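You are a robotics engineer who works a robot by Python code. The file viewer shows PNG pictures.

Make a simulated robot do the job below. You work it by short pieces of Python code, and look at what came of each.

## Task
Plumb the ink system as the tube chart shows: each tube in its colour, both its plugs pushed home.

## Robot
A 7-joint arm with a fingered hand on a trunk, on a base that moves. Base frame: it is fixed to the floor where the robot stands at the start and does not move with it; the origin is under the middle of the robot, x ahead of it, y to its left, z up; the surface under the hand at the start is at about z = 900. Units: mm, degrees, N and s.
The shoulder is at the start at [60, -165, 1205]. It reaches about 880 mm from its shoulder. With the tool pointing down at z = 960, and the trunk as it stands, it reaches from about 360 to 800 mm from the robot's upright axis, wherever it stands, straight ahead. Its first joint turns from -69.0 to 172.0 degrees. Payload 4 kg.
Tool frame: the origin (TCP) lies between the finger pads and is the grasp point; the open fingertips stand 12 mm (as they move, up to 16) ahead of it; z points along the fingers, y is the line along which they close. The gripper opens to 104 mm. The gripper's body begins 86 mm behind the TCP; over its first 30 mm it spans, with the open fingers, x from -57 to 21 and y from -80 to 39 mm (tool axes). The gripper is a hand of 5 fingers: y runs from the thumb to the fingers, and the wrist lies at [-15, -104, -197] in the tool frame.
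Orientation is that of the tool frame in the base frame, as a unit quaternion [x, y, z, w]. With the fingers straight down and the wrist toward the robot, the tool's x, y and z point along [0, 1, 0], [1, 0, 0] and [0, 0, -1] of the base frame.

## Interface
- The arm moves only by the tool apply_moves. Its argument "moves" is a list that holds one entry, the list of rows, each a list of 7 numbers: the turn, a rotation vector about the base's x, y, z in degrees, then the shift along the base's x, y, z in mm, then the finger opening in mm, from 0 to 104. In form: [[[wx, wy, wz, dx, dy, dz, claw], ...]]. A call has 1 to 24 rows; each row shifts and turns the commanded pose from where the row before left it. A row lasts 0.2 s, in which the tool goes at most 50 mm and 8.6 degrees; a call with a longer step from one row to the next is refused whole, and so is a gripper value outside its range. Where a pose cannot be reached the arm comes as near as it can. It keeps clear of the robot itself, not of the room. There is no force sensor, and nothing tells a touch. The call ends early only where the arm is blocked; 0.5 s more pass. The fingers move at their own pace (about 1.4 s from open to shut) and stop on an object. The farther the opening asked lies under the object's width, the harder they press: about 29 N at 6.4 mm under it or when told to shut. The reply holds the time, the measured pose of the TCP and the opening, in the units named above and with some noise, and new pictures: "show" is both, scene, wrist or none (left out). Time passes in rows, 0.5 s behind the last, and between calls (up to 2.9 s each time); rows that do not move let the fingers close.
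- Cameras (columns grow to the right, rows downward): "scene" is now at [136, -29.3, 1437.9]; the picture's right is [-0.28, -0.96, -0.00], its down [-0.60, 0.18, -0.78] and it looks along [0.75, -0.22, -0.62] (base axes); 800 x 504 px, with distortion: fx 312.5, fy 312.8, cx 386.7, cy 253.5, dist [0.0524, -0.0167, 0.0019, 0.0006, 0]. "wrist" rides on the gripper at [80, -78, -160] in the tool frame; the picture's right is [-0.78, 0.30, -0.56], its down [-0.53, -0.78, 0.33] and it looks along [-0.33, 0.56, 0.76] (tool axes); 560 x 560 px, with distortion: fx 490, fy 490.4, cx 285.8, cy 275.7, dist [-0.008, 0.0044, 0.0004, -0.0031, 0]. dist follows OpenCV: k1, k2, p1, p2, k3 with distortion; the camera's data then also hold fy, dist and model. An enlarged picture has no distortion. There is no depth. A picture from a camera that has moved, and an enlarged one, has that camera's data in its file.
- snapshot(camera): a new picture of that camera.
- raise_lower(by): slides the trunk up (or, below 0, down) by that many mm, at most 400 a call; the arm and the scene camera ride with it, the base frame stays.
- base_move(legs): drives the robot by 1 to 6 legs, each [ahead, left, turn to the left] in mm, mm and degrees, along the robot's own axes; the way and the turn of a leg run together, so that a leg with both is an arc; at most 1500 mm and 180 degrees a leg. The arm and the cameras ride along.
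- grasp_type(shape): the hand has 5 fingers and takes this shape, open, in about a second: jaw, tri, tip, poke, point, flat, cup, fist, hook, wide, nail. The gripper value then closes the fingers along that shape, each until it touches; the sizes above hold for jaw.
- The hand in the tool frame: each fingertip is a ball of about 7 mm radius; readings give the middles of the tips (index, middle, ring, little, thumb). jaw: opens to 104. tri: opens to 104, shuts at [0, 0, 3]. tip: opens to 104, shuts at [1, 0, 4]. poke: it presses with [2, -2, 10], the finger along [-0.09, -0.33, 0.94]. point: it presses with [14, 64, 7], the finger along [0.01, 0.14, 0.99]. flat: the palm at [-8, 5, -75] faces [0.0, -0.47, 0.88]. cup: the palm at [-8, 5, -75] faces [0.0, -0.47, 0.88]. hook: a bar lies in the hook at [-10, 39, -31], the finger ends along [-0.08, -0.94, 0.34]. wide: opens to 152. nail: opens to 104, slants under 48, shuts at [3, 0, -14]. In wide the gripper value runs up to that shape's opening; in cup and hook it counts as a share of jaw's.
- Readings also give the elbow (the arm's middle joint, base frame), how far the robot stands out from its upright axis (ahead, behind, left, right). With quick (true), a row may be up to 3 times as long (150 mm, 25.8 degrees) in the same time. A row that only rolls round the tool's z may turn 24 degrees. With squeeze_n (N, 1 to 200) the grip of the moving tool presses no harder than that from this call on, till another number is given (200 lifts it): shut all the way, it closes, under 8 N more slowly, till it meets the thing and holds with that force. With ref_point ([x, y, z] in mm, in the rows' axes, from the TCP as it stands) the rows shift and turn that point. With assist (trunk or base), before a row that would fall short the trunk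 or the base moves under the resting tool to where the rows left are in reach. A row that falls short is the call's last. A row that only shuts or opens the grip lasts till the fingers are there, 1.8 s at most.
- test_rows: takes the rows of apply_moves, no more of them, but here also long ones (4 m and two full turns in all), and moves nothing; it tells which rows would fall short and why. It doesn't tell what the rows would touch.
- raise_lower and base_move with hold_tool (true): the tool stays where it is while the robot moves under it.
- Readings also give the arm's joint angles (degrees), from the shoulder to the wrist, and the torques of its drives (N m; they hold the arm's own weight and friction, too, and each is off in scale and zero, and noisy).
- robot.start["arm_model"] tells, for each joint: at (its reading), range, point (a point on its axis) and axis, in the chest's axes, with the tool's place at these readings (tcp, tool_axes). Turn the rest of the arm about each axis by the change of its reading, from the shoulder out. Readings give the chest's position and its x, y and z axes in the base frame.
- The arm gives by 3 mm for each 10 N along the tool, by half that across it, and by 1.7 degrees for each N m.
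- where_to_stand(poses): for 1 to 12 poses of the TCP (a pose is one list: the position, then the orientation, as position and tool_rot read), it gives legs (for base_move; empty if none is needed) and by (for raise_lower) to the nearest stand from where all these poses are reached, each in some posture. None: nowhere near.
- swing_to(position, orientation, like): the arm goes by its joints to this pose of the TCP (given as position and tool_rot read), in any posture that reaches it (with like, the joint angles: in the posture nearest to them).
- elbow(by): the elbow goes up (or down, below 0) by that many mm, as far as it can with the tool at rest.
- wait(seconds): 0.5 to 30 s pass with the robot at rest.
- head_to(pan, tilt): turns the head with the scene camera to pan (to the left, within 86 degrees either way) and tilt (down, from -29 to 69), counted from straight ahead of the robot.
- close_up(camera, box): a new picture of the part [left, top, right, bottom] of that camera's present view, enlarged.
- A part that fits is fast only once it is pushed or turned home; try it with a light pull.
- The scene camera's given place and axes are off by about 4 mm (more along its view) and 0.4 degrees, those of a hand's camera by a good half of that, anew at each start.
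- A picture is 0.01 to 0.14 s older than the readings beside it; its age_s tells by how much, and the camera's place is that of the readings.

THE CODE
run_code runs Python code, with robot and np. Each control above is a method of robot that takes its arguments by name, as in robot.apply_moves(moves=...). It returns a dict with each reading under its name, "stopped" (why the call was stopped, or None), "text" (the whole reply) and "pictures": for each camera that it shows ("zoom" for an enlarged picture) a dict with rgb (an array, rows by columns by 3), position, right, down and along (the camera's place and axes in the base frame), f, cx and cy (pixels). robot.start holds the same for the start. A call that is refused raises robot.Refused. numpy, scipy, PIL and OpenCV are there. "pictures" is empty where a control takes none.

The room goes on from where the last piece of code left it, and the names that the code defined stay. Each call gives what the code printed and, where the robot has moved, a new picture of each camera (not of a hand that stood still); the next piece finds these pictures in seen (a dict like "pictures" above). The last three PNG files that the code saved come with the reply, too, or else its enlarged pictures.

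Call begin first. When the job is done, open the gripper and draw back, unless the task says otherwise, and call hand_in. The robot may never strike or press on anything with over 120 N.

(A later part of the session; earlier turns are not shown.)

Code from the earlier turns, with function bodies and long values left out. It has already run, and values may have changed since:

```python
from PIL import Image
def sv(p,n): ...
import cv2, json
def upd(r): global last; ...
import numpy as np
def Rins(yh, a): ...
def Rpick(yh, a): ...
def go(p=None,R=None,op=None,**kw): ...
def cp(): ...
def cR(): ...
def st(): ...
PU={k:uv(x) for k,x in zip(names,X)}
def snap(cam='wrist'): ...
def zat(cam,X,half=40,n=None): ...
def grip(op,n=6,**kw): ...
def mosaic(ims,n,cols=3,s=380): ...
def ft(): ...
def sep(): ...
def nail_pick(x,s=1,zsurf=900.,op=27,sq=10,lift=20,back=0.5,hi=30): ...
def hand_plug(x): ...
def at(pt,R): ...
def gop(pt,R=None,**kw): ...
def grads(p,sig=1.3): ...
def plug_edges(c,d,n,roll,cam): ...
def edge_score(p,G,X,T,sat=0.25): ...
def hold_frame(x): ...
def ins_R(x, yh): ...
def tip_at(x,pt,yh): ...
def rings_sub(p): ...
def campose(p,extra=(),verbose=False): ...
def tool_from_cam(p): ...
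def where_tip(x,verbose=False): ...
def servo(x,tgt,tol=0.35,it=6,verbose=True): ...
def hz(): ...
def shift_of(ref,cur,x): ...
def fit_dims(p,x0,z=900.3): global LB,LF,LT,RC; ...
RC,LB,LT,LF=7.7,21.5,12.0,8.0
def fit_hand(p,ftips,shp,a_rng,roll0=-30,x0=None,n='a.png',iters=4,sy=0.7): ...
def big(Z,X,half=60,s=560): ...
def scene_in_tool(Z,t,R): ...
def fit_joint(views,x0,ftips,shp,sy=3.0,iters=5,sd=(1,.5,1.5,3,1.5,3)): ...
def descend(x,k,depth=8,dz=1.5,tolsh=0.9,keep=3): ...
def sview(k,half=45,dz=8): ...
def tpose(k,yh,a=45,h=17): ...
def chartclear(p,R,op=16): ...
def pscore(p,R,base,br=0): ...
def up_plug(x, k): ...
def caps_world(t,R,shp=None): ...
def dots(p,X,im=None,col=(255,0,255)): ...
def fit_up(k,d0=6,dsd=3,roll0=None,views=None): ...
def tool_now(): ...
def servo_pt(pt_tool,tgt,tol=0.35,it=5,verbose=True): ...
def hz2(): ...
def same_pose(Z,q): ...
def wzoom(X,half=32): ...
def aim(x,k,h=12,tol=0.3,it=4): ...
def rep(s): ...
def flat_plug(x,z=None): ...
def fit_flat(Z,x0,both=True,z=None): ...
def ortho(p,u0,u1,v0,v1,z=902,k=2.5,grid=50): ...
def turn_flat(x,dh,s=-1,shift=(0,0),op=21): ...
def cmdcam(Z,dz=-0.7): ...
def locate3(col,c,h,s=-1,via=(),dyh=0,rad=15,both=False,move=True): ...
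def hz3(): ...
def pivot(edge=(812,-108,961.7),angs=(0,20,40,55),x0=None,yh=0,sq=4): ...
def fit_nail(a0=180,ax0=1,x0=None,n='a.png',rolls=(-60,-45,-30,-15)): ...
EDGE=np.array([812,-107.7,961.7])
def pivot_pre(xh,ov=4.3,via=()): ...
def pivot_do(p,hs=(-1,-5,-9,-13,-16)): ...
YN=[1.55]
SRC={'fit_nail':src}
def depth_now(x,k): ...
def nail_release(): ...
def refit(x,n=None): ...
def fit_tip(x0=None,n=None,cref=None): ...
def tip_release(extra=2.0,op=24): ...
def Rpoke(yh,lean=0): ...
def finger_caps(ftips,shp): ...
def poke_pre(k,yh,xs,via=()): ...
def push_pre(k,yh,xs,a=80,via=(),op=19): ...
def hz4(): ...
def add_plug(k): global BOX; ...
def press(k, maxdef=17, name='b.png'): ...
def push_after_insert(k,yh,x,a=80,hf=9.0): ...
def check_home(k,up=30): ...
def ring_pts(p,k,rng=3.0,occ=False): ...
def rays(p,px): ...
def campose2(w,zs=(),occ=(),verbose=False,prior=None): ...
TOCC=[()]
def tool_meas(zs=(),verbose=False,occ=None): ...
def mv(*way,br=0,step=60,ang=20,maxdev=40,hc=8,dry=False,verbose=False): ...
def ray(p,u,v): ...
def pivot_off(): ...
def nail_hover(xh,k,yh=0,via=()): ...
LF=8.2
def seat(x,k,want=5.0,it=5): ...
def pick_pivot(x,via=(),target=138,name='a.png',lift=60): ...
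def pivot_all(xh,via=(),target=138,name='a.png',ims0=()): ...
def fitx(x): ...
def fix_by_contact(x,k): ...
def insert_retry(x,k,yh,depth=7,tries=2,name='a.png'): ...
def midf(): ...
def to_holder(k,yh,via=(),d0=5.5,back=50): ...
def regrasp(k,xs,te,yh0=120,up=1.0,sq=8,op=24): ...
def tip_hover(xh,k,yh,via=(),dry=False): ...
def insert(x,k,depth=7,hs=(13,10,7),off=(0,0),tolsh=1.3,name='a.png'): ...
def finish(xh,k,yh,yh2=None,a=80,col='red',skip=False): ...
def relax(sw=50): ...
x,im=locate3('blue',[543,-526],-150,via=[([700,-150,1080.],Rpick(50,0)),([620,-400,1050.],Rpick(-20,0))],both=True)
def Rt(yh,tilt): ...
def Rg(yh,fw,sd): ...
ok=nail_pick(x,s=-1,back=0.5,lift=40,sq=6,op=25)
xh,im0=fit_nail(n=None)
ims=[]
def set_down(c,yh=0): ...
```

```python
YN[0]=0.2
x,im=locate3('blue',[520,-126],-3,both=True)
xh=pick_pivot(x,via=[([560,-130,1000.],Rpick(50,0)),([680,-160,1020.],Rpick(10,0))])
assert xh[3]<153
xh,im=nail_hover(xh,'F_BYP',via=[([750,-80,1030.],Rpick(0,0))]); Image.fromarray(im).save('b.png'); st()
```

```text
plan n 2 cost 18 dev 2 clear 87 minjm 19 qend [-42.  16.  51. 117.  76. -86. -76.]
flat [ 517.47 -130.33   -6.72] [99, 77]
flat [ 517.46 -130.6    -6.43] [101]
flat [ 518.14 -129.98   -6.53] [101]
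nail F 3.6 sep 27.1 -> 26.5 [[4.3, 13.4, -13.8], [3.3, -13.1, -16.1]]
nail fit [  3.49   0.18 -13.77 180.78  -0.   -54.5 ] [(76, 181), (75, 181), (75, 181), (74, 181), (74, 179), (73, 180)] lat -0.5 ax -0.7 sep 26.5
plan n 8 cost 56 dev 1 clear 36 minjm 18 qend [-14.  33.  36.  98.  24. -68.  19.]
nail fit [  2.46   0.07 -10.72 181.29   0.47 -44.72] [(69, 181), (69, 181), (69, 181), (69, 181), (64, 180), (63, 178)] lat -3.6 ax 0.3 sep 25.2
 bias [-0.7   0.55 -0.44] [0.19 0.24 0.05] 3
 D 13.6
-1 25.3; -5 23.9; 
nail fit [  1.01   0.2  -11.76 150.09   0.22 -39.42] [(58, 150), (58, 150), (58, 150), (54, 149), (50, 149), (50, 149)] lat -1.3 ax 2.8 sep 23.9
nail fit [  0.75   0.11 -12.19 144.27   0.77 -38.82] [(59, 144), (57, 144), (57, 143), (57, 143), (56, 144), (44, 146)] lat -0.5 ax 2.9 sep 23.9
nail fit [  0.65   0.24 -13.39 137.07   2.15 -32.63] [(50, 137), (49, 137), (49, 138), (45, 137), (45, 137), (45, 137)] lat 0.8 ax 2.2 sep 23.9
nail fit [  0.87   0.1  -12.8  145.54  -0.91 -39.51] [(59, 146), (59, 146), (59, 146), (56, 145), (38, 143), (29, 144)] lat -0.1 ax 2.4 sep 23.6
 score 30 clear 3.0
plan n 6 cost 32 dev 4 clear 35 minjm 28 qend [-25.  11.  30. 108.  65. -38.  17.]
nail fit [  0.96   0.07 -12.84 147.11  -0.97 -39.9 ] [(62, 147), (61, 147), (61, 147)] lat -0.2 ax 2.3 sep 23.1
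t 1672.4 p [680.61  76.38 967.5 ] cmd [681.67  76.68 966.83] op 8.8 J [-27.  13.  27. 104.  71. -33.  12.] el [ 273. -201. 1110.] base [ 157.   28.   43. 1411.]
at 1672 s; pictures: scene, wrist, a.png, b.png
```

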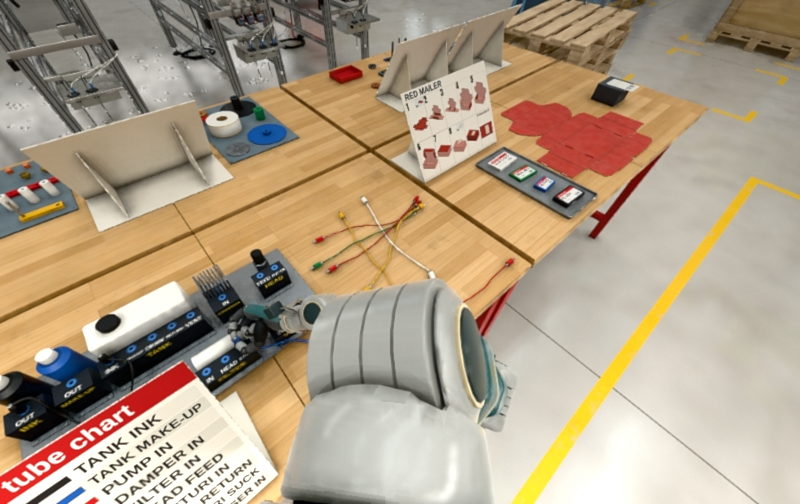

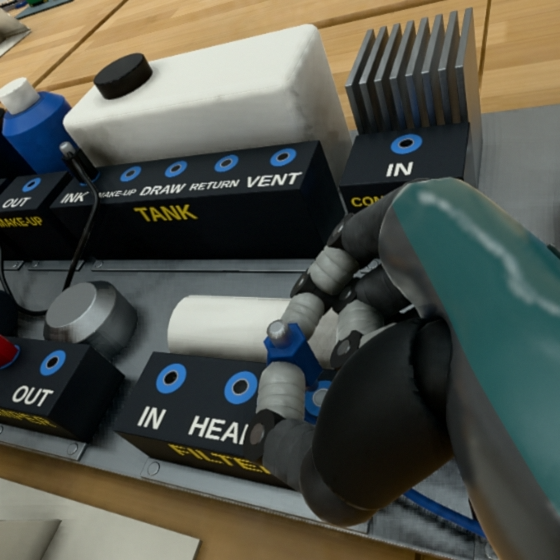

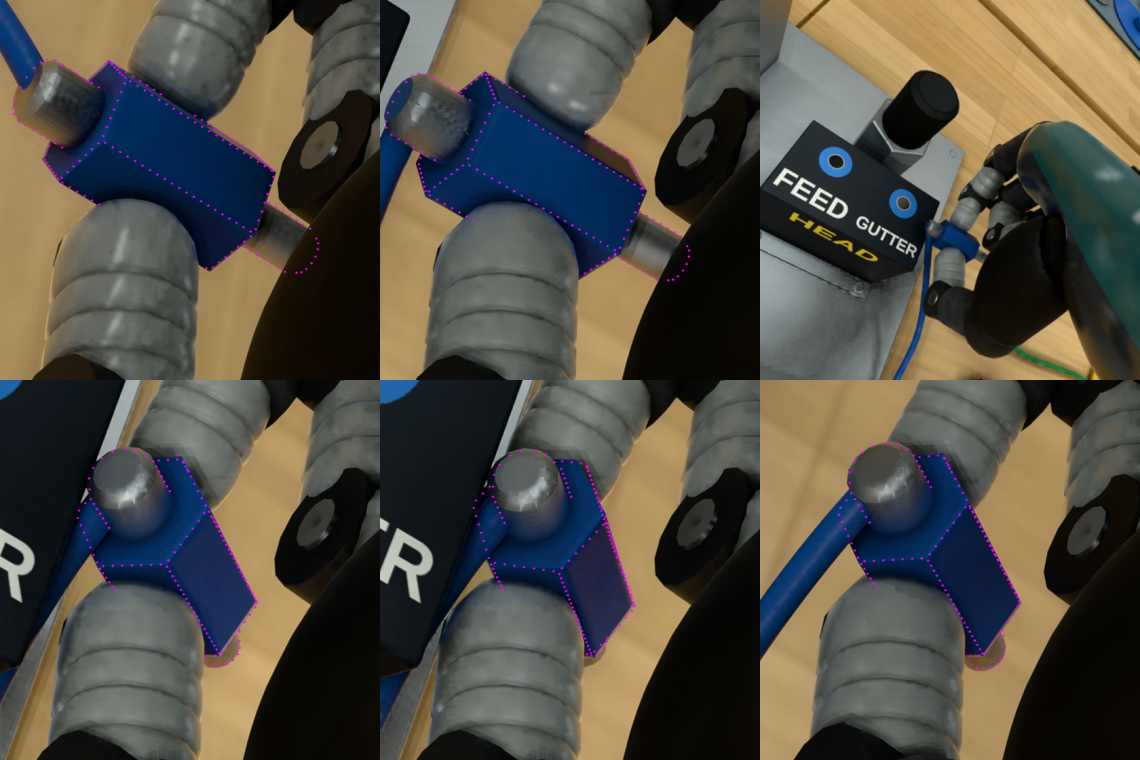

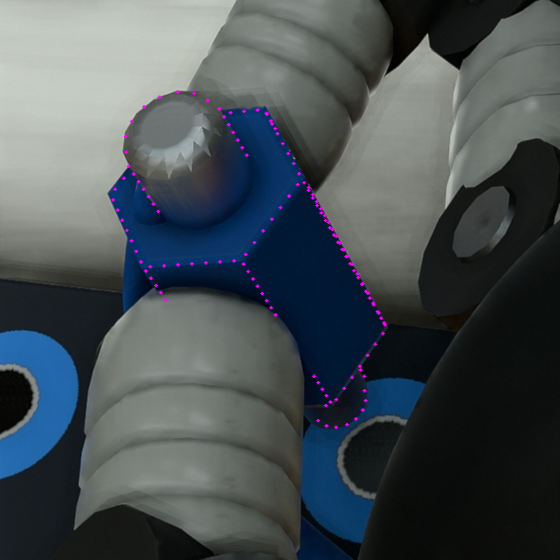

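```python
def hold_in(xh,k):
    if not insert(xh,k,depth=7): print('NOT IN'); return False
    xh,dp,im=seat(xh,k,it=4); Image.fromarray(im).save('b.png')
    if dp<3.8: print('SHALLOW'); return False
    nail_release(); return True
ok=hold_in(xh,'F_BYP')
if ok:
    mv(([620,-60,1060.],Rpick(30,0)),([540,-130,1060.],Rpick(60,0))); Image.fromarray(ortho(snap(),420,720,-260,140,k=2.2)).save('c.png')
```

```text
bias [-1.68 -0.56 -0.44] sd [0.3  0.21 0.41] n 9.1 tilt [-0.15  0.1 ]
  h 2 [-0.37 -0.28  2.2 ] 8.7 shift [0. 0.] F [0. 0. 0.] 23.1
  h 0 [ 0.29 -0.77  0.97] 8.4 shift [0. 0.] F [0.2 0.6 2.7] 23.1
  h -2 [ 1.18 -0.73 -0.02] 8.6 shift [-0.4 -0.7] F [0.7 0.7 4.3] 22.3
  h -4 [ 1.28 -0.76 -1.23] 8.7 shift [-0.2 -1.2] F [-0.  -0.1  6.5] 23.0
  h -6.0 [ 1.42 -0.84 -2.17] 8.8 shift [-0.4 -1.3] F [2.3 1.7 7.6] 23.0
  h -7 [ 2.05 -0.52 -2.83] 8.8 shift [-0.7 -1.7] F [-0.2  0.7  9.2] 23.4
nail fit [  0.53   0.03 -11.93 145.28  -2.49 -35.94] [(41, 145), (41, 145), (40, 145)] lat -0.7 ax 3.2 sep 23.4
  tip [ 1.4   0.71 -3.7 ] depth 1.5 tilt [-1.37  1.14] slip 0.0 defl 3.6 8.8
nail fit [  0.88   0.06 -11.97 145.95  -2.34 -36.45] [(37, 146), (37, 146), (36, 146)] lat -0.9 ax 2.9 sep 23.4
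  tip [ 2.06  1.34 -4.51] depth 2.0 tilt [-1.11  0.5 ] slip 0.3 defl 4.0 8.3
nail fit [  1.2    0.07 -12.35 146.1   -1.87 -35.1 ] [(34, 146), (33, 146), (32, 146)] lat -0.7 ax 2.4 sep 21.8
  tip [ 2.39  1.31 -4.53] depth 2.0 tilt [-0.62  0.45] slip 0.8 defl 5.0 8.5
nail fit [  2.84   0.15 -13.06 148.78  -4.99 -36.41] [(32, 149), (27, 145), (26, 146)] lat -1.1 ax 0.6 sep 21.8
  tip [ 1.41  1.14 -4.31] depth 1.8 tilt [-3.71 -2.28] slip 2.6 defl 4.9 8.5
nail fit [  4.75   0.28 -14.   149.84  -5.   -38.68] [(32, 150), (32, 151), (30, 150)] lat -1.2 ax -1.5 sep 22.5
  tip [ 1.36  1.19 -4.06] depth 1.6 tilt [-3.76 -3.17] slip 4.7 defl 4.5 9.0
SHALLOW
at 1681 s; pictures: scene, wrist, a.png, b.png
```

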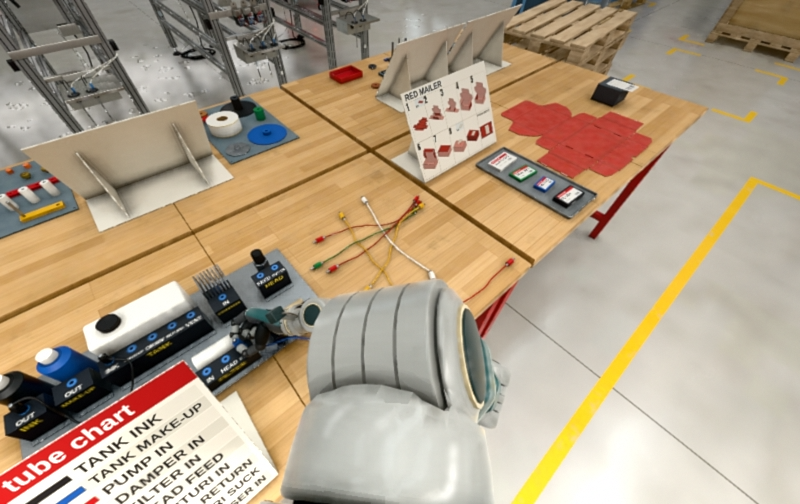

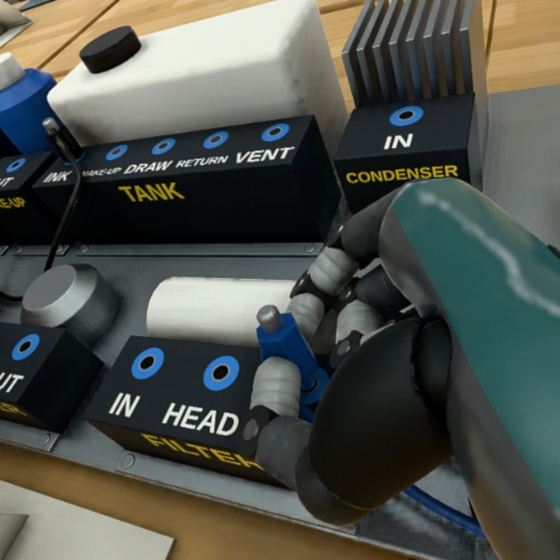

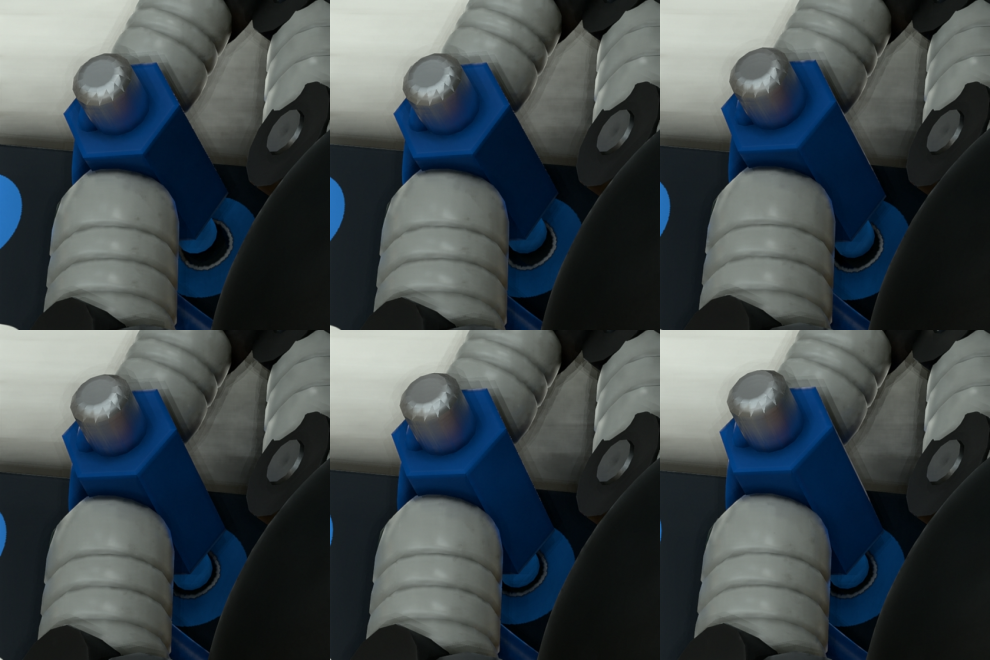

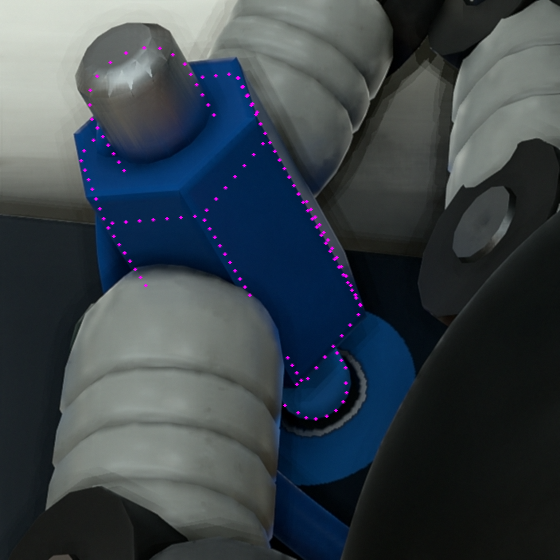

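```python
s_=SRC['fit_nail'].replace("(x[4]/4)**2","(x[4]/8)**2").replace("2*rng.standard_normal(N),rng.uniform","4*rng.standard_normal(N),rng.uniform").replace("np.array([.7,.2,.7,2,1.2,3])*rng.standard_normal((150,6))","np.array([.9,.2,.9,3,4,4])*rng.standard_normal((400,6))").replace("6 if x0 is None else 3","6 if x0 is None else 4")
exec(s_); SRC['fit_nail']=s_
x1,im1=fit_nail((135,160),-3,n=None); t,Rm,n,q=tool_meas(); print(t+Rm@hold_frame(x1)[0]-PU['F_BYP'],np.degrees((Rm@hold_frame(x1)[1])[:2]))
go(cp()+[0,0,16],step=4); xh,im2=fit_nail((135,160),-3,n=None); mosaic([im1,im2],'a.png',cols=2,s=500); print(ft())
```

```text
nail fit [  5.79   0.62 -15.01 154.47  -8.71 -33.2 ] [(64, 154), (35, 148), (30, 149), (27, 147), (25, 142), (22, 147)] lat -0.6 ax -3.0 sep 22.5
[ 0.25 -0.9  -2.32] [-7.37 -7.76]
nail fit [  3.76   0.19 -14.53 157.27  -2.76 -37.36] [(70, 157), (69, 157), (69, 157), (63, 156), (51, 152), (47, 149)] lat -0.2 ax -1.0 sep 24.8
[[4.4, 11.7, -14.1], [2.9, -13.1, -16.4]]
at 1682 s; pictures: scene, wrist, a.png
```

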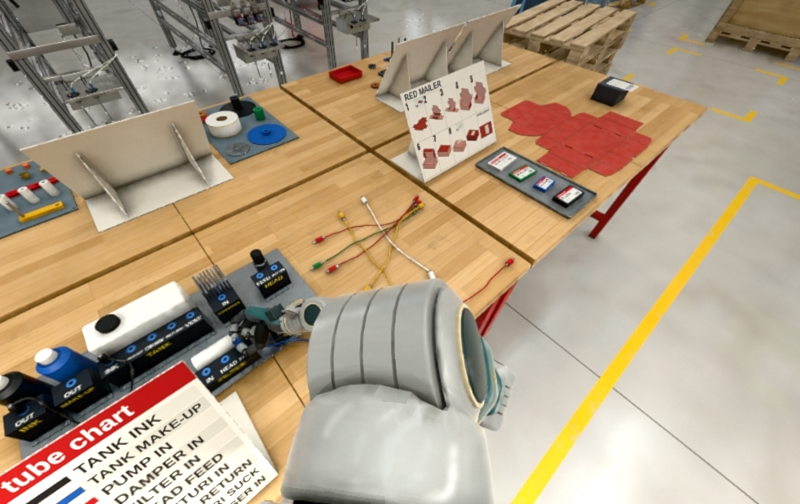

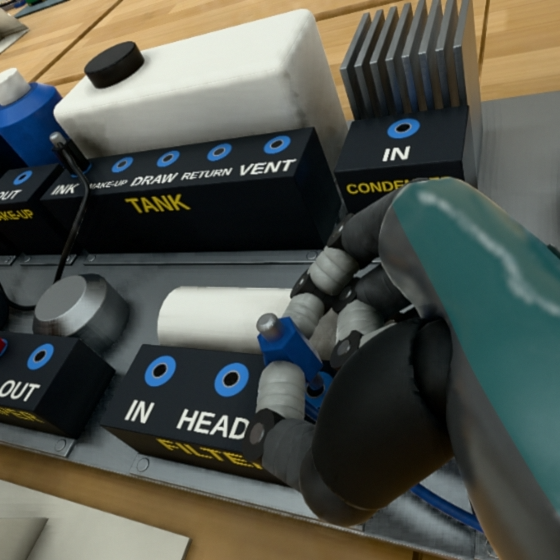

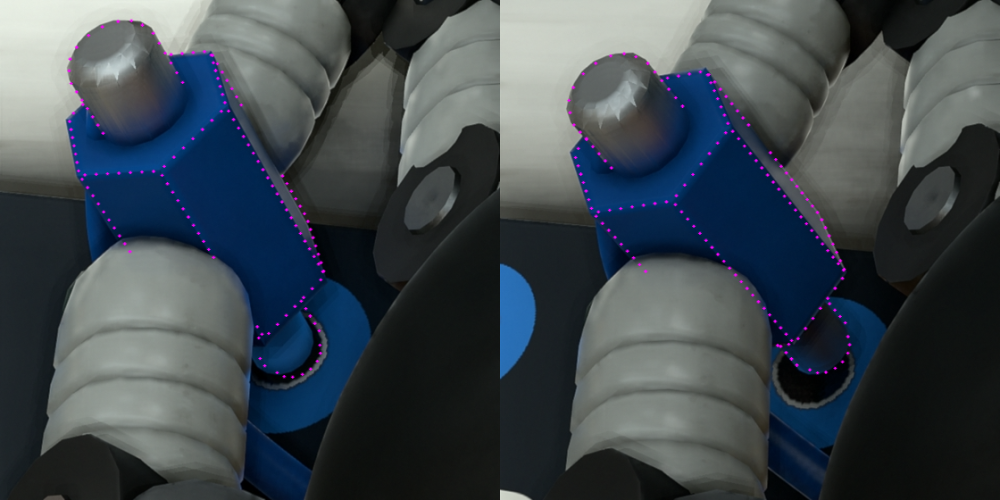

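```python
def pivot_all(xh,via=(),target=136,name='a.png',ims0=(),ov=5.5):
    R=Rpick(0,0); ims=list(ims0); TOCC[0]=()
    mv(*via,at(EDGE+[0,-13,50],R)); gop(EDGE+[0,-13,22],R,step=10); grip(0,3,squeeze_n=4)
    xh,im=fit_nail(xh[3],(hand_plug(xh)[0]-midf())@hand_plug(xh)[1],n=None); ims.append(im); c,d,n_=hand_plug(xh); pc=c+d*((midf()-c)@d); L=LB/2+LF-(c-pc)@d; B=[]
    for h in (20,16,12):
        gop(EDGE+[0,-13,h],R,step=5); t,Rm,n,q=tool_meas()
        if n>=0.7: B.append(t+Rm@pc-(cp()+R@pc))
    b=np.mean(B,0); D=max(L-ov,11); a0=np.radians(180-xh[3]); h0=(4-D*np.sin(a0))/np.cos(a0); print(' bias',b,len(B),'L %.1f D %.1f h0 %.1f'%(L,D,h0))
    p=EDGE+[0,-D,0]-R@pc-b; go(p+[0,0,h0+3],step=3); ims.append(snap()['rgb']); x0=xh[3]
    for h in (-5,-8,-10.5,-13,-15):
        if h>h0-2: continue
        go(p+[0,0,h],step=1.3); xh,im=fit_nail((125,172),1.5,n=None); ims.append(im)
        if xh[3]<target or (h<h0-7 and xh[3]>x0-10) or sep()<19: break
    xh,im=pivot_off(); ims.append(im); mosaic(ims[:3]+ims[3:][-3:],name); return xh
def enter(x,k,want=5.0,hs=(13,10,7),name='a.png',it=9,off=(0,0)):
    TOCC[0]=(); tip,d=hold_frame(x); B=[]; R=cR(); b=np.zeros(3); off=np.array(off,float)
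    for h in hs:
        go(PU[k]+[0,0,h]-R@tip-b,step=6); t,Rm,n,q=tool_meas([zat('wrist',PU[k],22)])
        if n>=0.7: B.append(t+Rm@tip-(cp()+R@tip)); b=np.mean(B,0)
    assert len(B)>=2,'no rings'
    print(' bias',b,'sd',np.std(B,0),'n',n,'tilt',np.degrees((Rm@d)[:2])); TOCC[0]=(k,)
    for h in (2.5,1.7,1.0):
        go(PU[k]+[*off,h]-R@tip-b,step=2); t,Rm,n,q=tool_meas([zat('wrist',PU[k],22)]); e=t+Rm@tip-PU[k]; print('  h',h,e,n)
        if n<0.5 or np.linalg.norm(e[:2]-off)<0.7: break
        b=b+0.4*np.r_[e[:2]-off,0]
    go(cp()+[0,0,-1.8-e[2]],step=1.5); c0=np.array(x[:3]); ims=[]; ok=False
    for i in range(it):
        x,im=fitx(x); ims.append(im); t,Rm,n,q=tool_meas([zat('wrist',PU[k],22)]); tip,d=hold_frame(x); e=t+Rm@tip-PU[k]; dw=Rm@d
        m=e[:2]-dw[:2]*(-e[2]); r_=t+Rm@tip-q['position']; r_/=np.linalg.norm(r_); s=-(m@r_[:2])/(r_[:2]@r_[:2]); dp=-(e[2]+0.7*np.clip(s,-3,3)*r_[2]); slip=(c0-x[:3])@d; df=(t+Rm@tip-cp()-R@tip-b)[2]
        print('  tip',e,'depth %.1f'%dp,'tilt',np.degrees(dw[:2]).round(1),'slip %.1f'%slip,'defl %.1f'%df,n)
        if dp>want: ok=True; break
        if slip>(2.2 if dp<2 else 3.5) or df>6: ok=dp>3.8; break
        tl=np.linalg.norm(dw[:2]); go(cp()+[*np.clip(dw[:2]*16,-1.6,1.6),-0.5 if tl>0.07 else -1.5])
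    mosaic(ims[-6:],name,s=330); return x,ok
s_=SRC['fit_nail'].replace("print('nail fit'","VERB[0] and print('nail fit'"); VERB=[True]; exec(s_); SRC['fit_nail']=s_
go(cp()+[0,-10,45],step=10); xh=pivot_all(xh,via=[([750,-80,1030.],Rpick(0,0))]); assert xh[3]<152
xh,im=nail_hover(xh,'F_BYP',via=[([750,-80,1030.],Rpick(0,0))]); Image.fromarray(im).save('b.png'); st()
```

```text
plan n 5 cost 34 dev 6 clear 29 minjm 27 qend [-19.  39.  32.  98.  27. -65.  27.]
nail fit [  3.88   0.15 -13.73 155.68  -3.13 -35.49] [(66, 156), (66, 156), (65, 156), (65, 156), (65, 156), (64, 157)] lat -1.0 ax -0.7 sep 23.4
 bias [-0.92  1.4   0.61] 3 L 19.7 D 14.2 h0 -2.0
nail fit [  2.45   0.19 -14.4  147.16  -0.59 -40.72] [(65, 147), (65, 147), (64, 147), (45, 147), (40, 141), (39, 142)] lat 0.3 ax 0.2 sep 24.6
nail fit [  1.77   0.2  -15.33 138.96  -0.25 -43.73] [(51, 139), (40, 140), (17, 127), (16, 142), (13, 130), (10, 141)] lat 1.4 ax 0.1 sep 24.6
nail fit [  1.71   0.19 -14.98 138.82  -0.52 -43.98] [(46, 139), (35, 140), (16, 128), (11, 132), (11, 139), (3, 156)] lat 1.2 ax 0.4 sep 24.6
nail fit [  2.03   0.18 -14.84 135.57  -2.21 -35.36] [(48, 136), (38, 132), (30, 132), (29, 132), (25, 133), (24, 133)] lat 0.9 ax 0.2 sep 24.0
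nail fit [  2.36   0.22 -15.77 135.97   0.3  -36.62] [(52, 136), (51, 136), (33, 139), (33, 134), (32, 132), (26, 134)] lat 1.4 ax -0.7 sep 23.4
 score 30 clear 5.0
plan n 6 cost 20 dev 2 clear 34 minjm 27 qend [-27.  17.  25. 112.  46. -40.  35.]
nail fit [  2.27   0.2  -15.21 136.47  -2.23 -37.19] [(52, 136), (50, 138), (50, 138), (49, 138)] lat 1.0 ax -0.2 sep 23.4
t 1711.5 p [681.65  76.67 964.1 ] cmd [681.88  75.88 962.49] op 8.6 J [-28.  17.  23. 109.  48. -32.  31.] el [ 286. -218. 1118.] base [ 157.   26.   43. 1410.]
at 1711 s; pictures: scene, wrist, a.png, b.png
```

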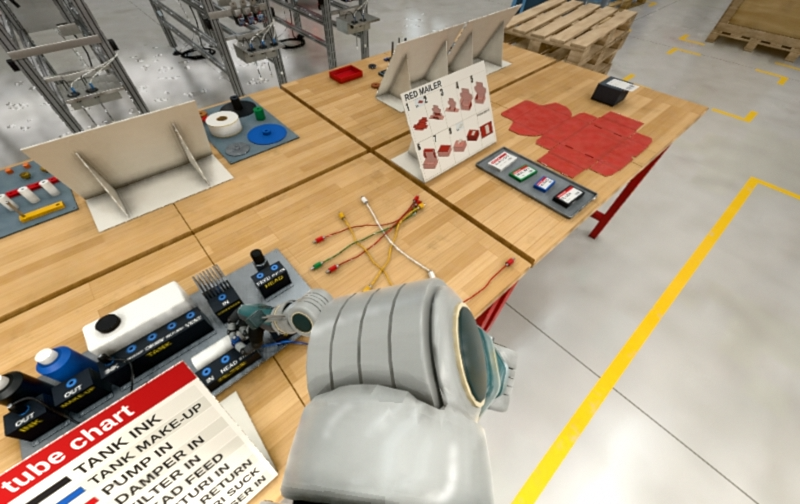

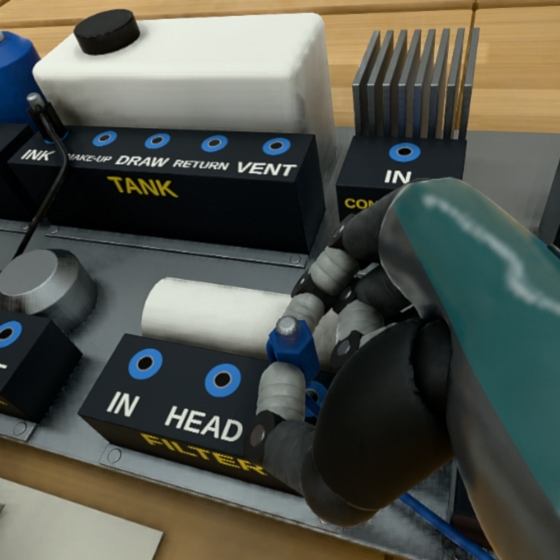

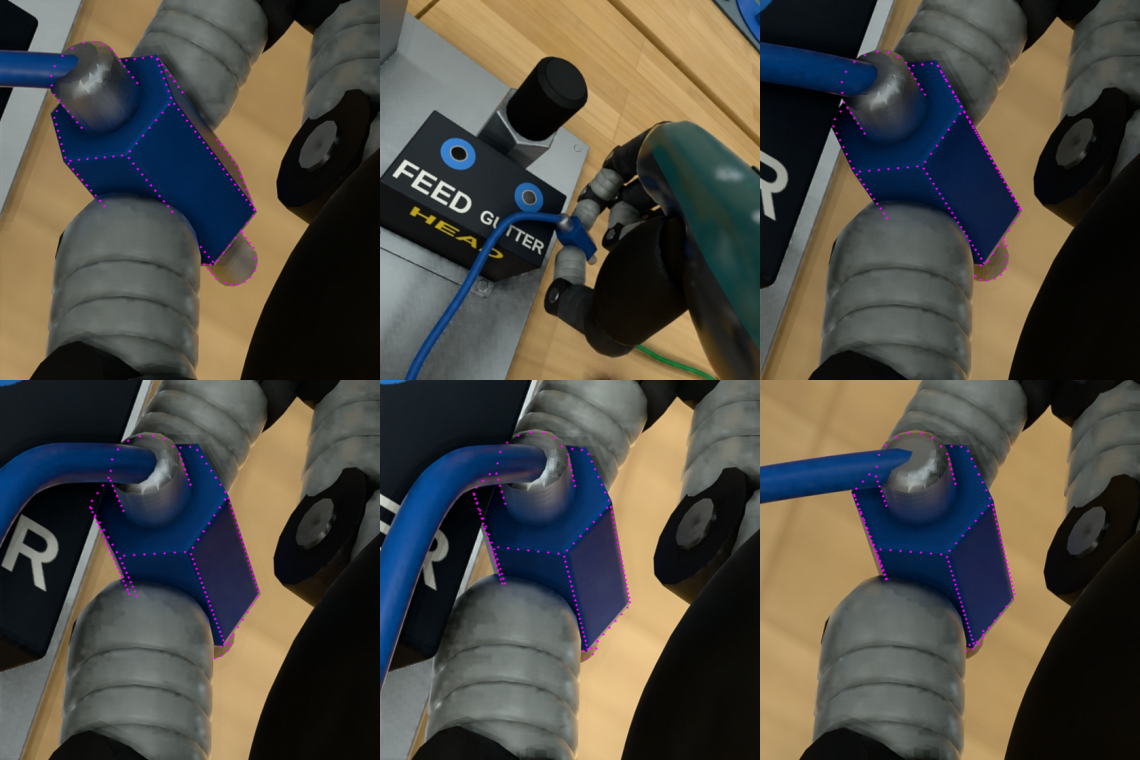

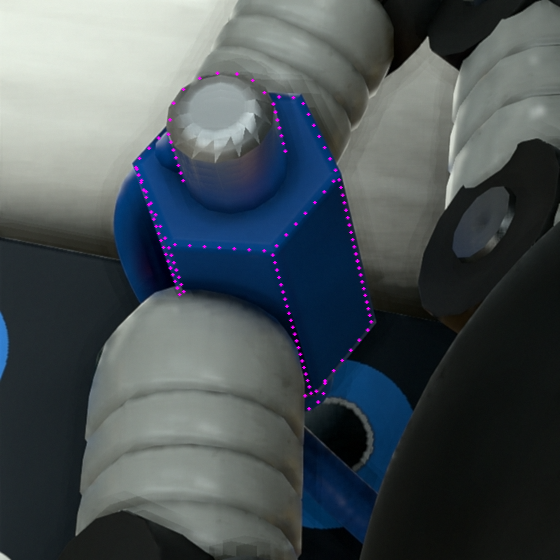

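```python
p,R=tip_at(xh,PU['F_BYP']+[0,0,12],0); ims=[]
go(p+[-10,0,10],step=8); go(p+[-50,5,10],step=10); go(p+[-45,5,-2],step=6); go(p+[0,0,-2],step=8); xh,im=fit_nail(x0=xh,n='a.png'); sv(zat('scene',PU['F_BYP'],60),'b.png')
```

```text
nail fit [  2.24   0.16 -15.61 137.54  -1.76 -37.3 ] [(45, 138), (44, 137), (44, 137), (43, 138)] lat 1.3 ax -0.5 sep 23.4
at 1717 s; pictures: scene, wrist, a.png, b.png
```

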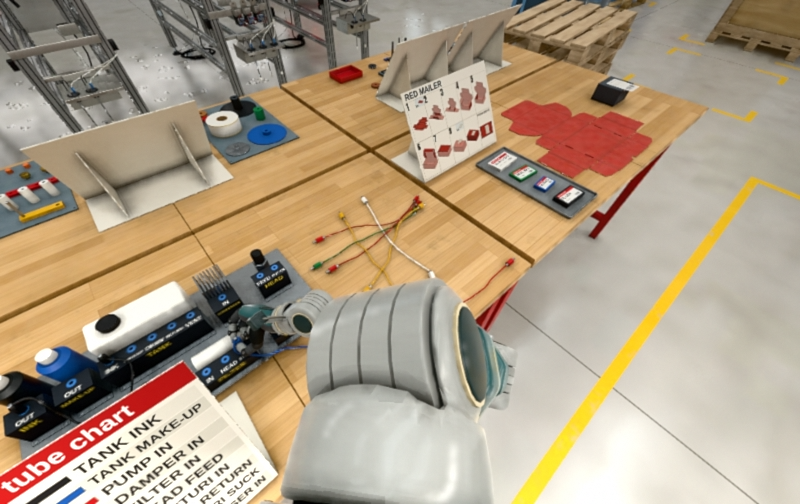

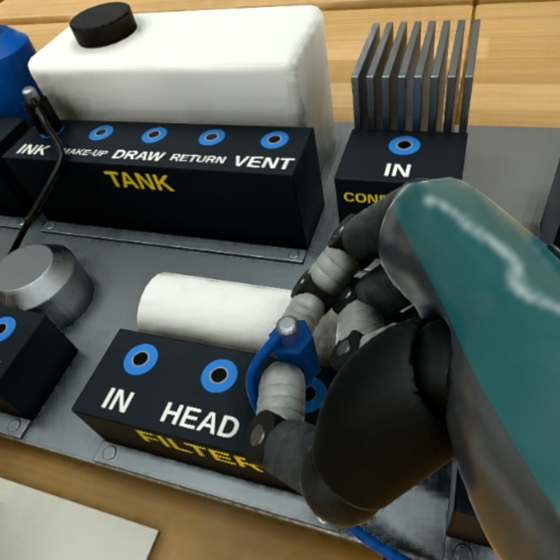

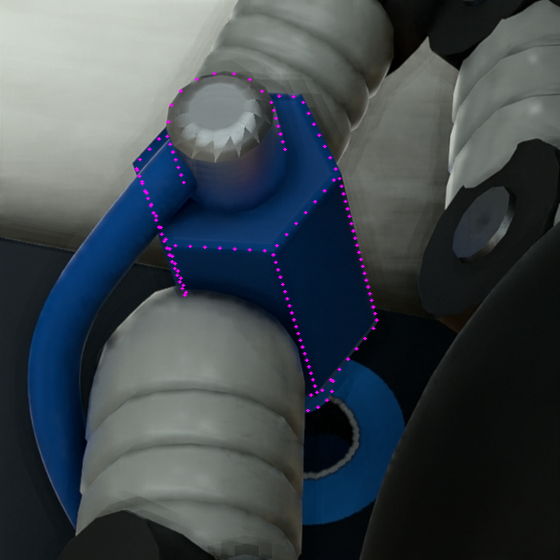

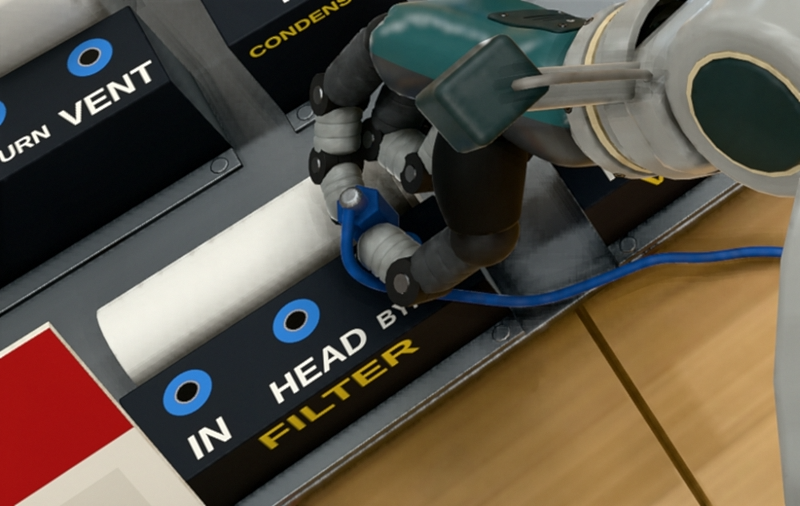

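```python
VERB[0]=False
p,R=tip_at(xh,PU['F_BYP']+[0,0,12],0); go(p,R,step=5)
xh,ok=enter(xh,'F_BYP',hs=(11,9,7)); print(ok)
if ok:
    nail_release(); mv(([620,-60,1060.],Rpick(30,0)),([540,-130,1060.],Rpick(60,0))); Image.fromarray(ortho(snap(),420,720,-260,140,k=2.2)).save('c.png')
```

```text
bias [-1.09 -1.03 -1.31] sd [0.29 0.41 0.13] n 8.7 tilt [-0.38 -0.15]
  h 2.5 [-0.08  0.12  2.02] 8.2
  tip [-0.5  -1.56  0.36] depth 1.2 tilt [-0.9 -3.5] slip 0.9 defl 0.7 8.1
  tip [-0.44 -1.5  -0.63] depth 2.1 tilt [-0.9 -3.1] slip 1.3 defl 0.9 8.0
  tip [-0.34 -1.69 -1.16] depth 2.6 tilt [-0.4 -1.7] slip 1.5 defl 1.7 7.7
  tip [-0.55 -1.85 -2.69] depth 4.4 tilt [-1.  -0.7] slip 1.5 defl 1.6 7.8
  tip [-0.18 -1.57 -2.59] depth 3.8 tilt [-0.1 -0.1] slip 2.0 defl 2.7 7.8
  tip [ 0.01 -1.64 -3.08] depth 4.1 tilt [-0.  -0.3] slip 2.0 defl 3.7 7.8
  tip [-0.4  -1.79 -3.71] depth 5.2 tilt [-1.2 -0.7] slip 1.7 defl 4.9 7.7
True
plan n 5 cost 138 dev 3 clear 63 minjm 8 qend [-51.  13.  61. 132.  77. -77. -46.]
at 1735 s; pictures: scene, wrist, a.png, c.png
```

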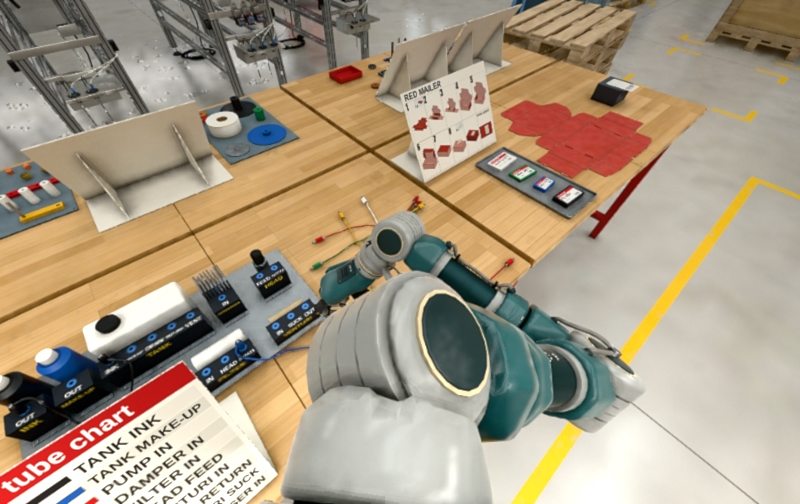

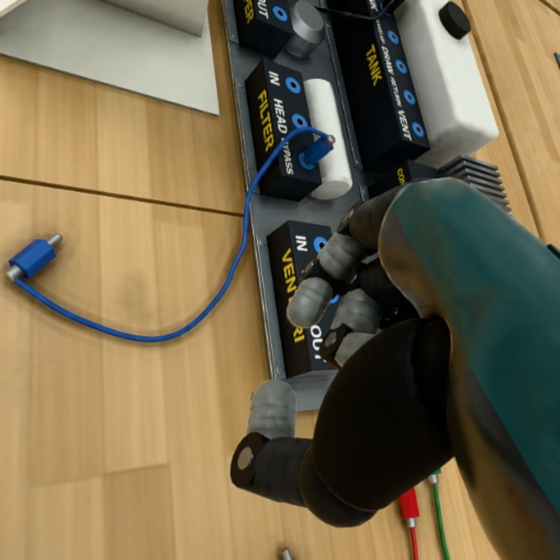

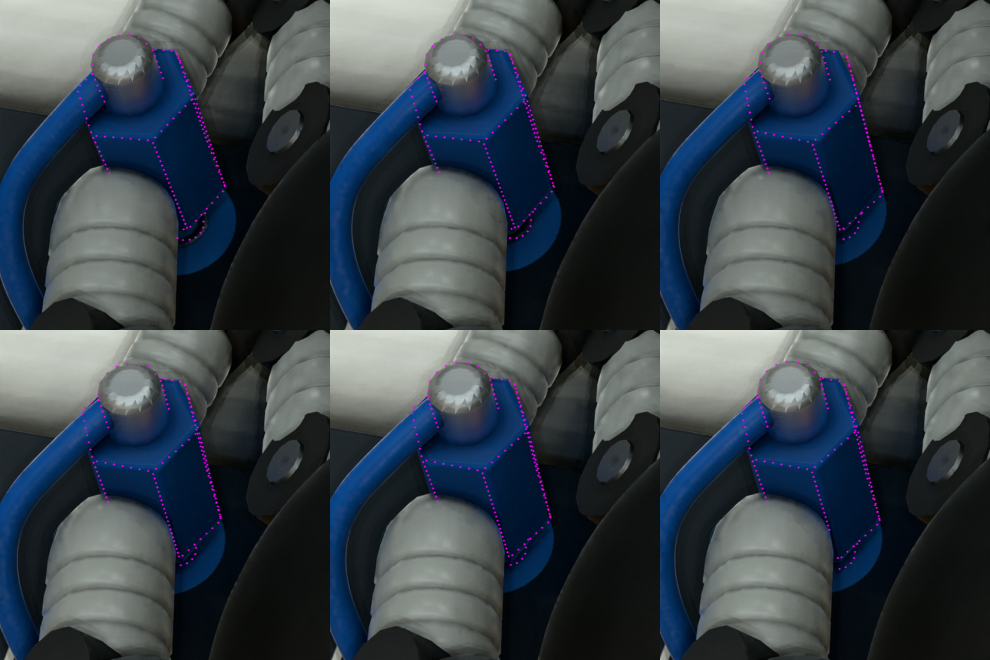

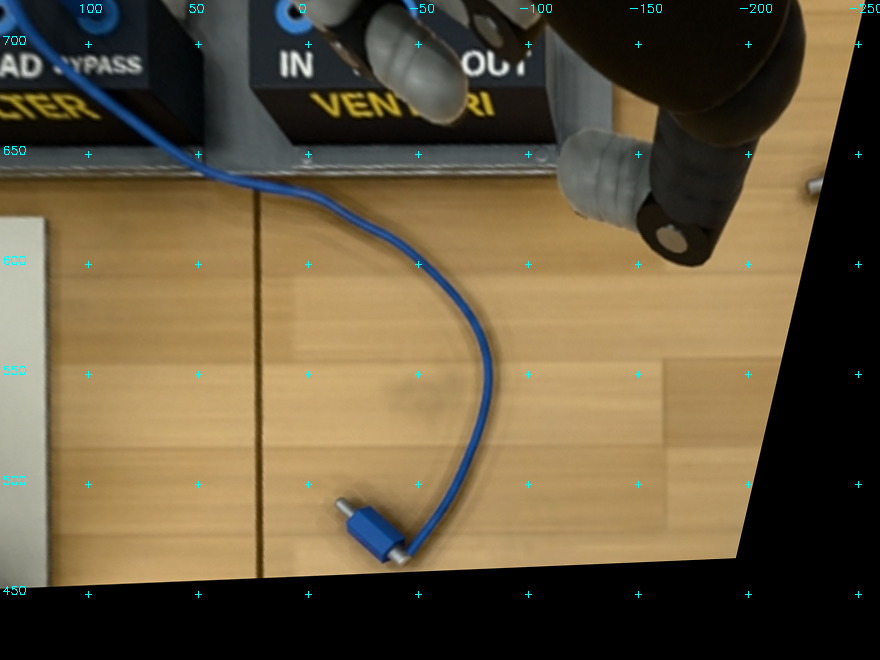

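```python
VERB[0]=True; YN[0]=0.2
x,im=locate3('blue',[477,-30],48,both=True)
xh=pick_pivot(x,target=136,via=[([520,-60,1000.],Rpick(100,0)),([600,-150,1020.],Rpick(40,0)),([720,-170,1020.],Rpick(0,0))])
assert xh[3]<153
xh,im=nail_hover(xh,'V_OUT'); Image.fromarray(im).save('b.png'); st()
```

```text
plan n 4 cost 46 dev 3 clear 75 minjm 14 qend [-35.  35.  21. 122.  77. -92. -89.]
flat [473.44 -32.24  48.42] [95, 79]
flat [474.97 -32.89  48.49] [94]
flat [475.84 -33.5   48.45] [95]
nail F -0.0 sep 27.0 -> 27.0 [[4.2, 13.0, -13.7], [2.7, -14.0, -14.9]]
nail fit [  2.27   0.2  -12.73 179.56   0.6  -56.39] [(71, 180), (71, 179), (70, 180), (70, 182), (70, 182), (69, 182)] lat -1.6 ax 0.5 sep 27.0
plan n 11 cost 68 dev 2 clear 36 minjm 19 qend [-11.  30.  38.  98.  22. -70.  15.]
nail fit [  2.29   0.17 -12.56 181.26  -0.13   5.49] [(67, 181), (67, 181), (67, 179), (67, 181), (63, 183), (62, 183)] lat -1.7 ax 0.5 sep 25.1
 bias [-0.66  1.86 -0.06] 3 L 18.5 D 13.0 h0 4.3
nail fit [  1.54   0.14 -12.55 145.22  -0.65 -38.84] [(60, 145), (60, 145), (59, 145), (59, 145), (56, 144), (17, 153)] lat -0.7 ax 2.0 sep 24.0
nail fit [  1.54   0.18 -13.11 141.37   0.71 -37.37] [(58, 141), (57, 142), (57, 142), (56, 141), (47, 141), (40, 138)] lat -0.1 ax 1.7 sep 24.0
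nail fit [  1.29   0.29 -13.46 138.55   1.9  -34.51] [(54, 139), (54, 138), (54, 138), (43, 138), (43, 139), (41, 136)] lat 0.4 ax 1.7 sep 24.0
nail fit [  1.29   0.26 -13.58 138.18   1.35 -33.59] [(50, 138), (37, 135), (37, 141), (37, 138), (35, 136), (34, 138)] lat 0.5 ax 1.6 sep 24.0
nail fit [  1.13   0.34 -13.21 138.84   1.51 -35.13] [(46, 139), (46, 139), (46, 139), (44, 139), (37, 136), (33, 138)] lat 0.3 ax 2.0 sep 24.0
nail fit [  0.29  -0.05 -11.03 147.38  -2.96 -39.82] [(64, 147), (64, 147), (58, 146), (52, 146), (52, 145), (52, 146)] lat -1.4 ax 3.9 sep 23.8
 score 30 clear 11.0
plan n 4 cost 36 dev 5 clear 42 minjm 32 qend [-27.   9.  56.  97.  91. -58. -10.]
nail fit [  0.42  -0.05 -11.16 147.59  -2.22 -39.09] [(57, 148), (55, 146), (53, 147), (48, 145)] lat -1.4 ax 3.7 sep 23.8
t 1783.7 p [682.11 -83.46 969.4 ] cmd [682.83 -84.12 968.28] op 7.3 J [-26.   9.  55.  93.  91. -58. -14.] el [ 261. -191. 1106.] base [ 156.   26.   43. 1411.]
at 1784 s; pictures: scene, wrist, a.png, b.png
```

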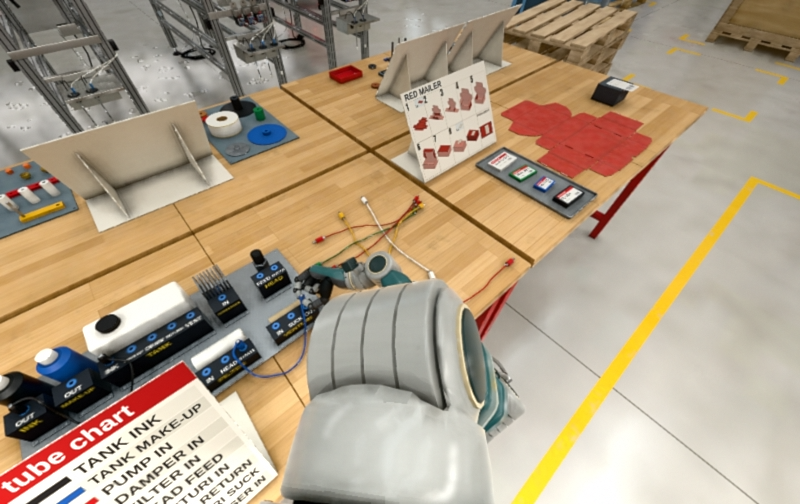

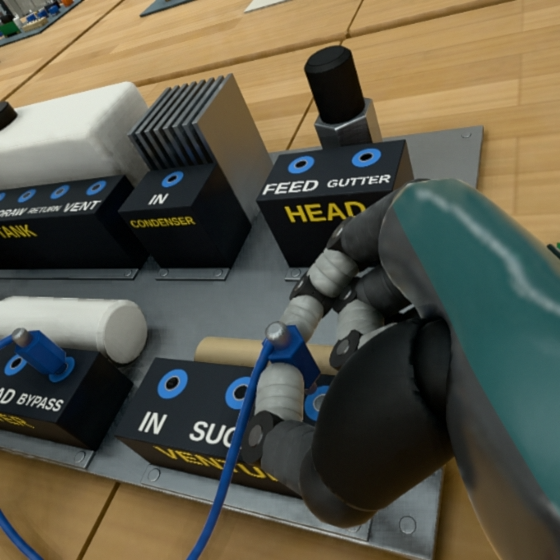

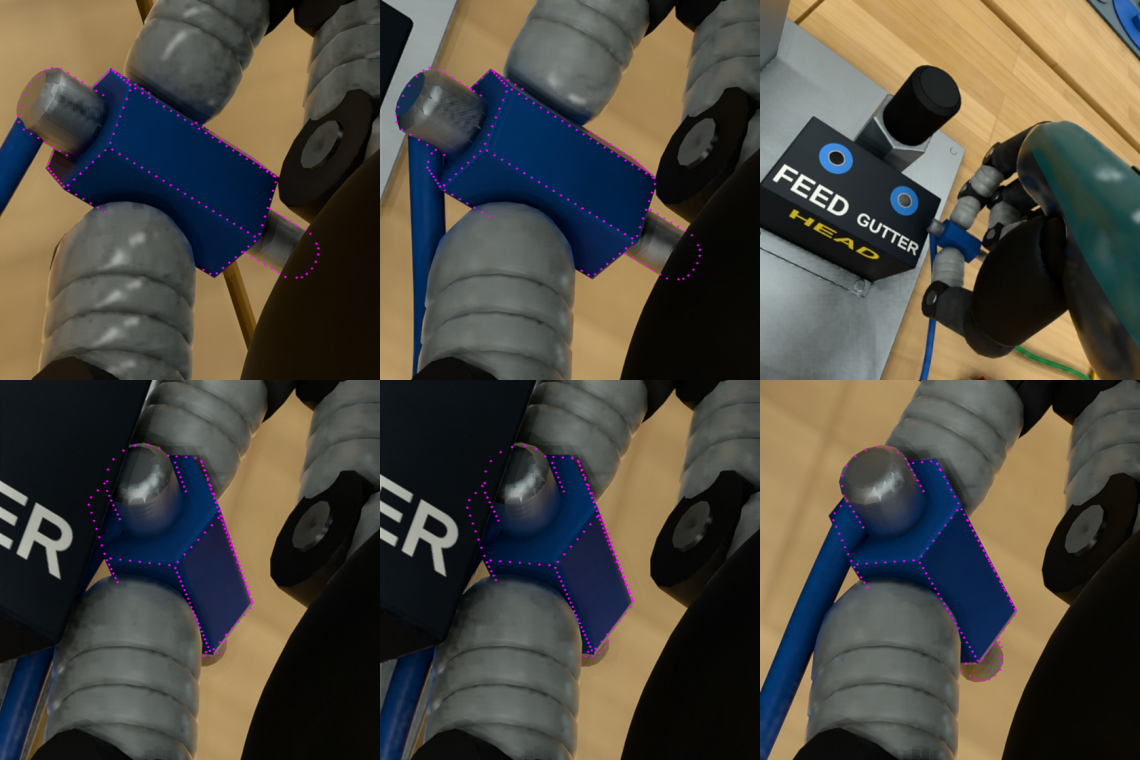

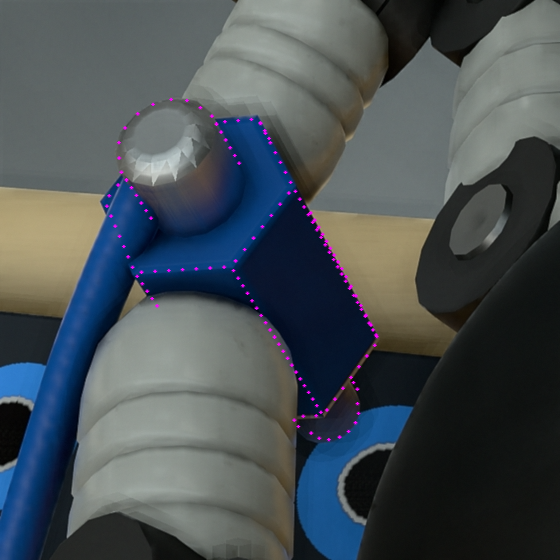

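```python
VERB[0]=False
xh,ok=enter(xh,'V_OUT'); print(ok)
if ok:
    nail_release()
    xs,te,im=to_holder('V_OUT',120,via=[([670,-170,1050.],Rpick(30,0)),([640,-150,1060.],Rins(100,65))]); Image.fromarray(im).save('b.png')
    xh,ims=regrasp('V_OUT',xs,te); mosaic(ims,'c.png')
```

```text
bias [-1.48 -1.06 -1.81] sd [0.21 0.29 0.44] n 8.6 tilt [-0.17 -0.  ]
  h 2.5 [ 0.4  -1.15  2.64] 7.9
  h 1.7 [0.2  0.05 1.28] 7.9
  tip [-0.69 -0.9  -0.22] depth 1.3 tilt [-0.5 -2. ] slip 0.1 defl 1.1 8.3
  tip [-0.23 -0.41 -1.36] depth 1.8 tilt [ 0.9 -0.4] slip -0.1 defl 1.6 8.4
  tip [-0.09 -0.46 -2.63] depth 3.0 tilt [0.2 0.8] slip 0.2 defl 1.6 8.1
  tip [-0.09 -0.42 -4.02] depth 4.5 tilt [0.5 1.9] slip 0.3 defl 1.6 8.1
  tip [-0.29 -0.77 -4.71] depth 5.4 tilt [ 1.  -1.9] slip 0.5 defl 2.1 8.0
True
plan n 10 cost 47 dev 1 clear 66 minjm 25 qend [ -35.   26.   56.  109.   89.  -90. -117.]
standing V_OUT [-0.08 -0.    5.49 -1.51 -1.89 19.41] [58, 58, 58, 58] rings 3.1 tool err [-0.18 -1.12 -2.07]
standing V_OUT [ 0.04 -0.11  3.95  0.52  2.24 17.81] [77, 76, 76, 74] rings 1.8 tool err [-0.22  0.25 -1.36]
 off [-0.11 -2.83  1.57]
 yh 131 b [ 0.4  -1.07 -1.27] 4 sep 24.7 24.3 12.6
tip fit [ 1.    1.42  2.96 57.58 -1.91 32.09] [(71, 58), (70, 59), (69, 60), (69, 60), (69, 60)] ax -0.2 sep 24.3
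 out [-0.21 -1.09 15.12] [-0.68 -2.83] 3.0
at 1822 s; pictures: scene, wrist, a.png, b.png, c.png
```

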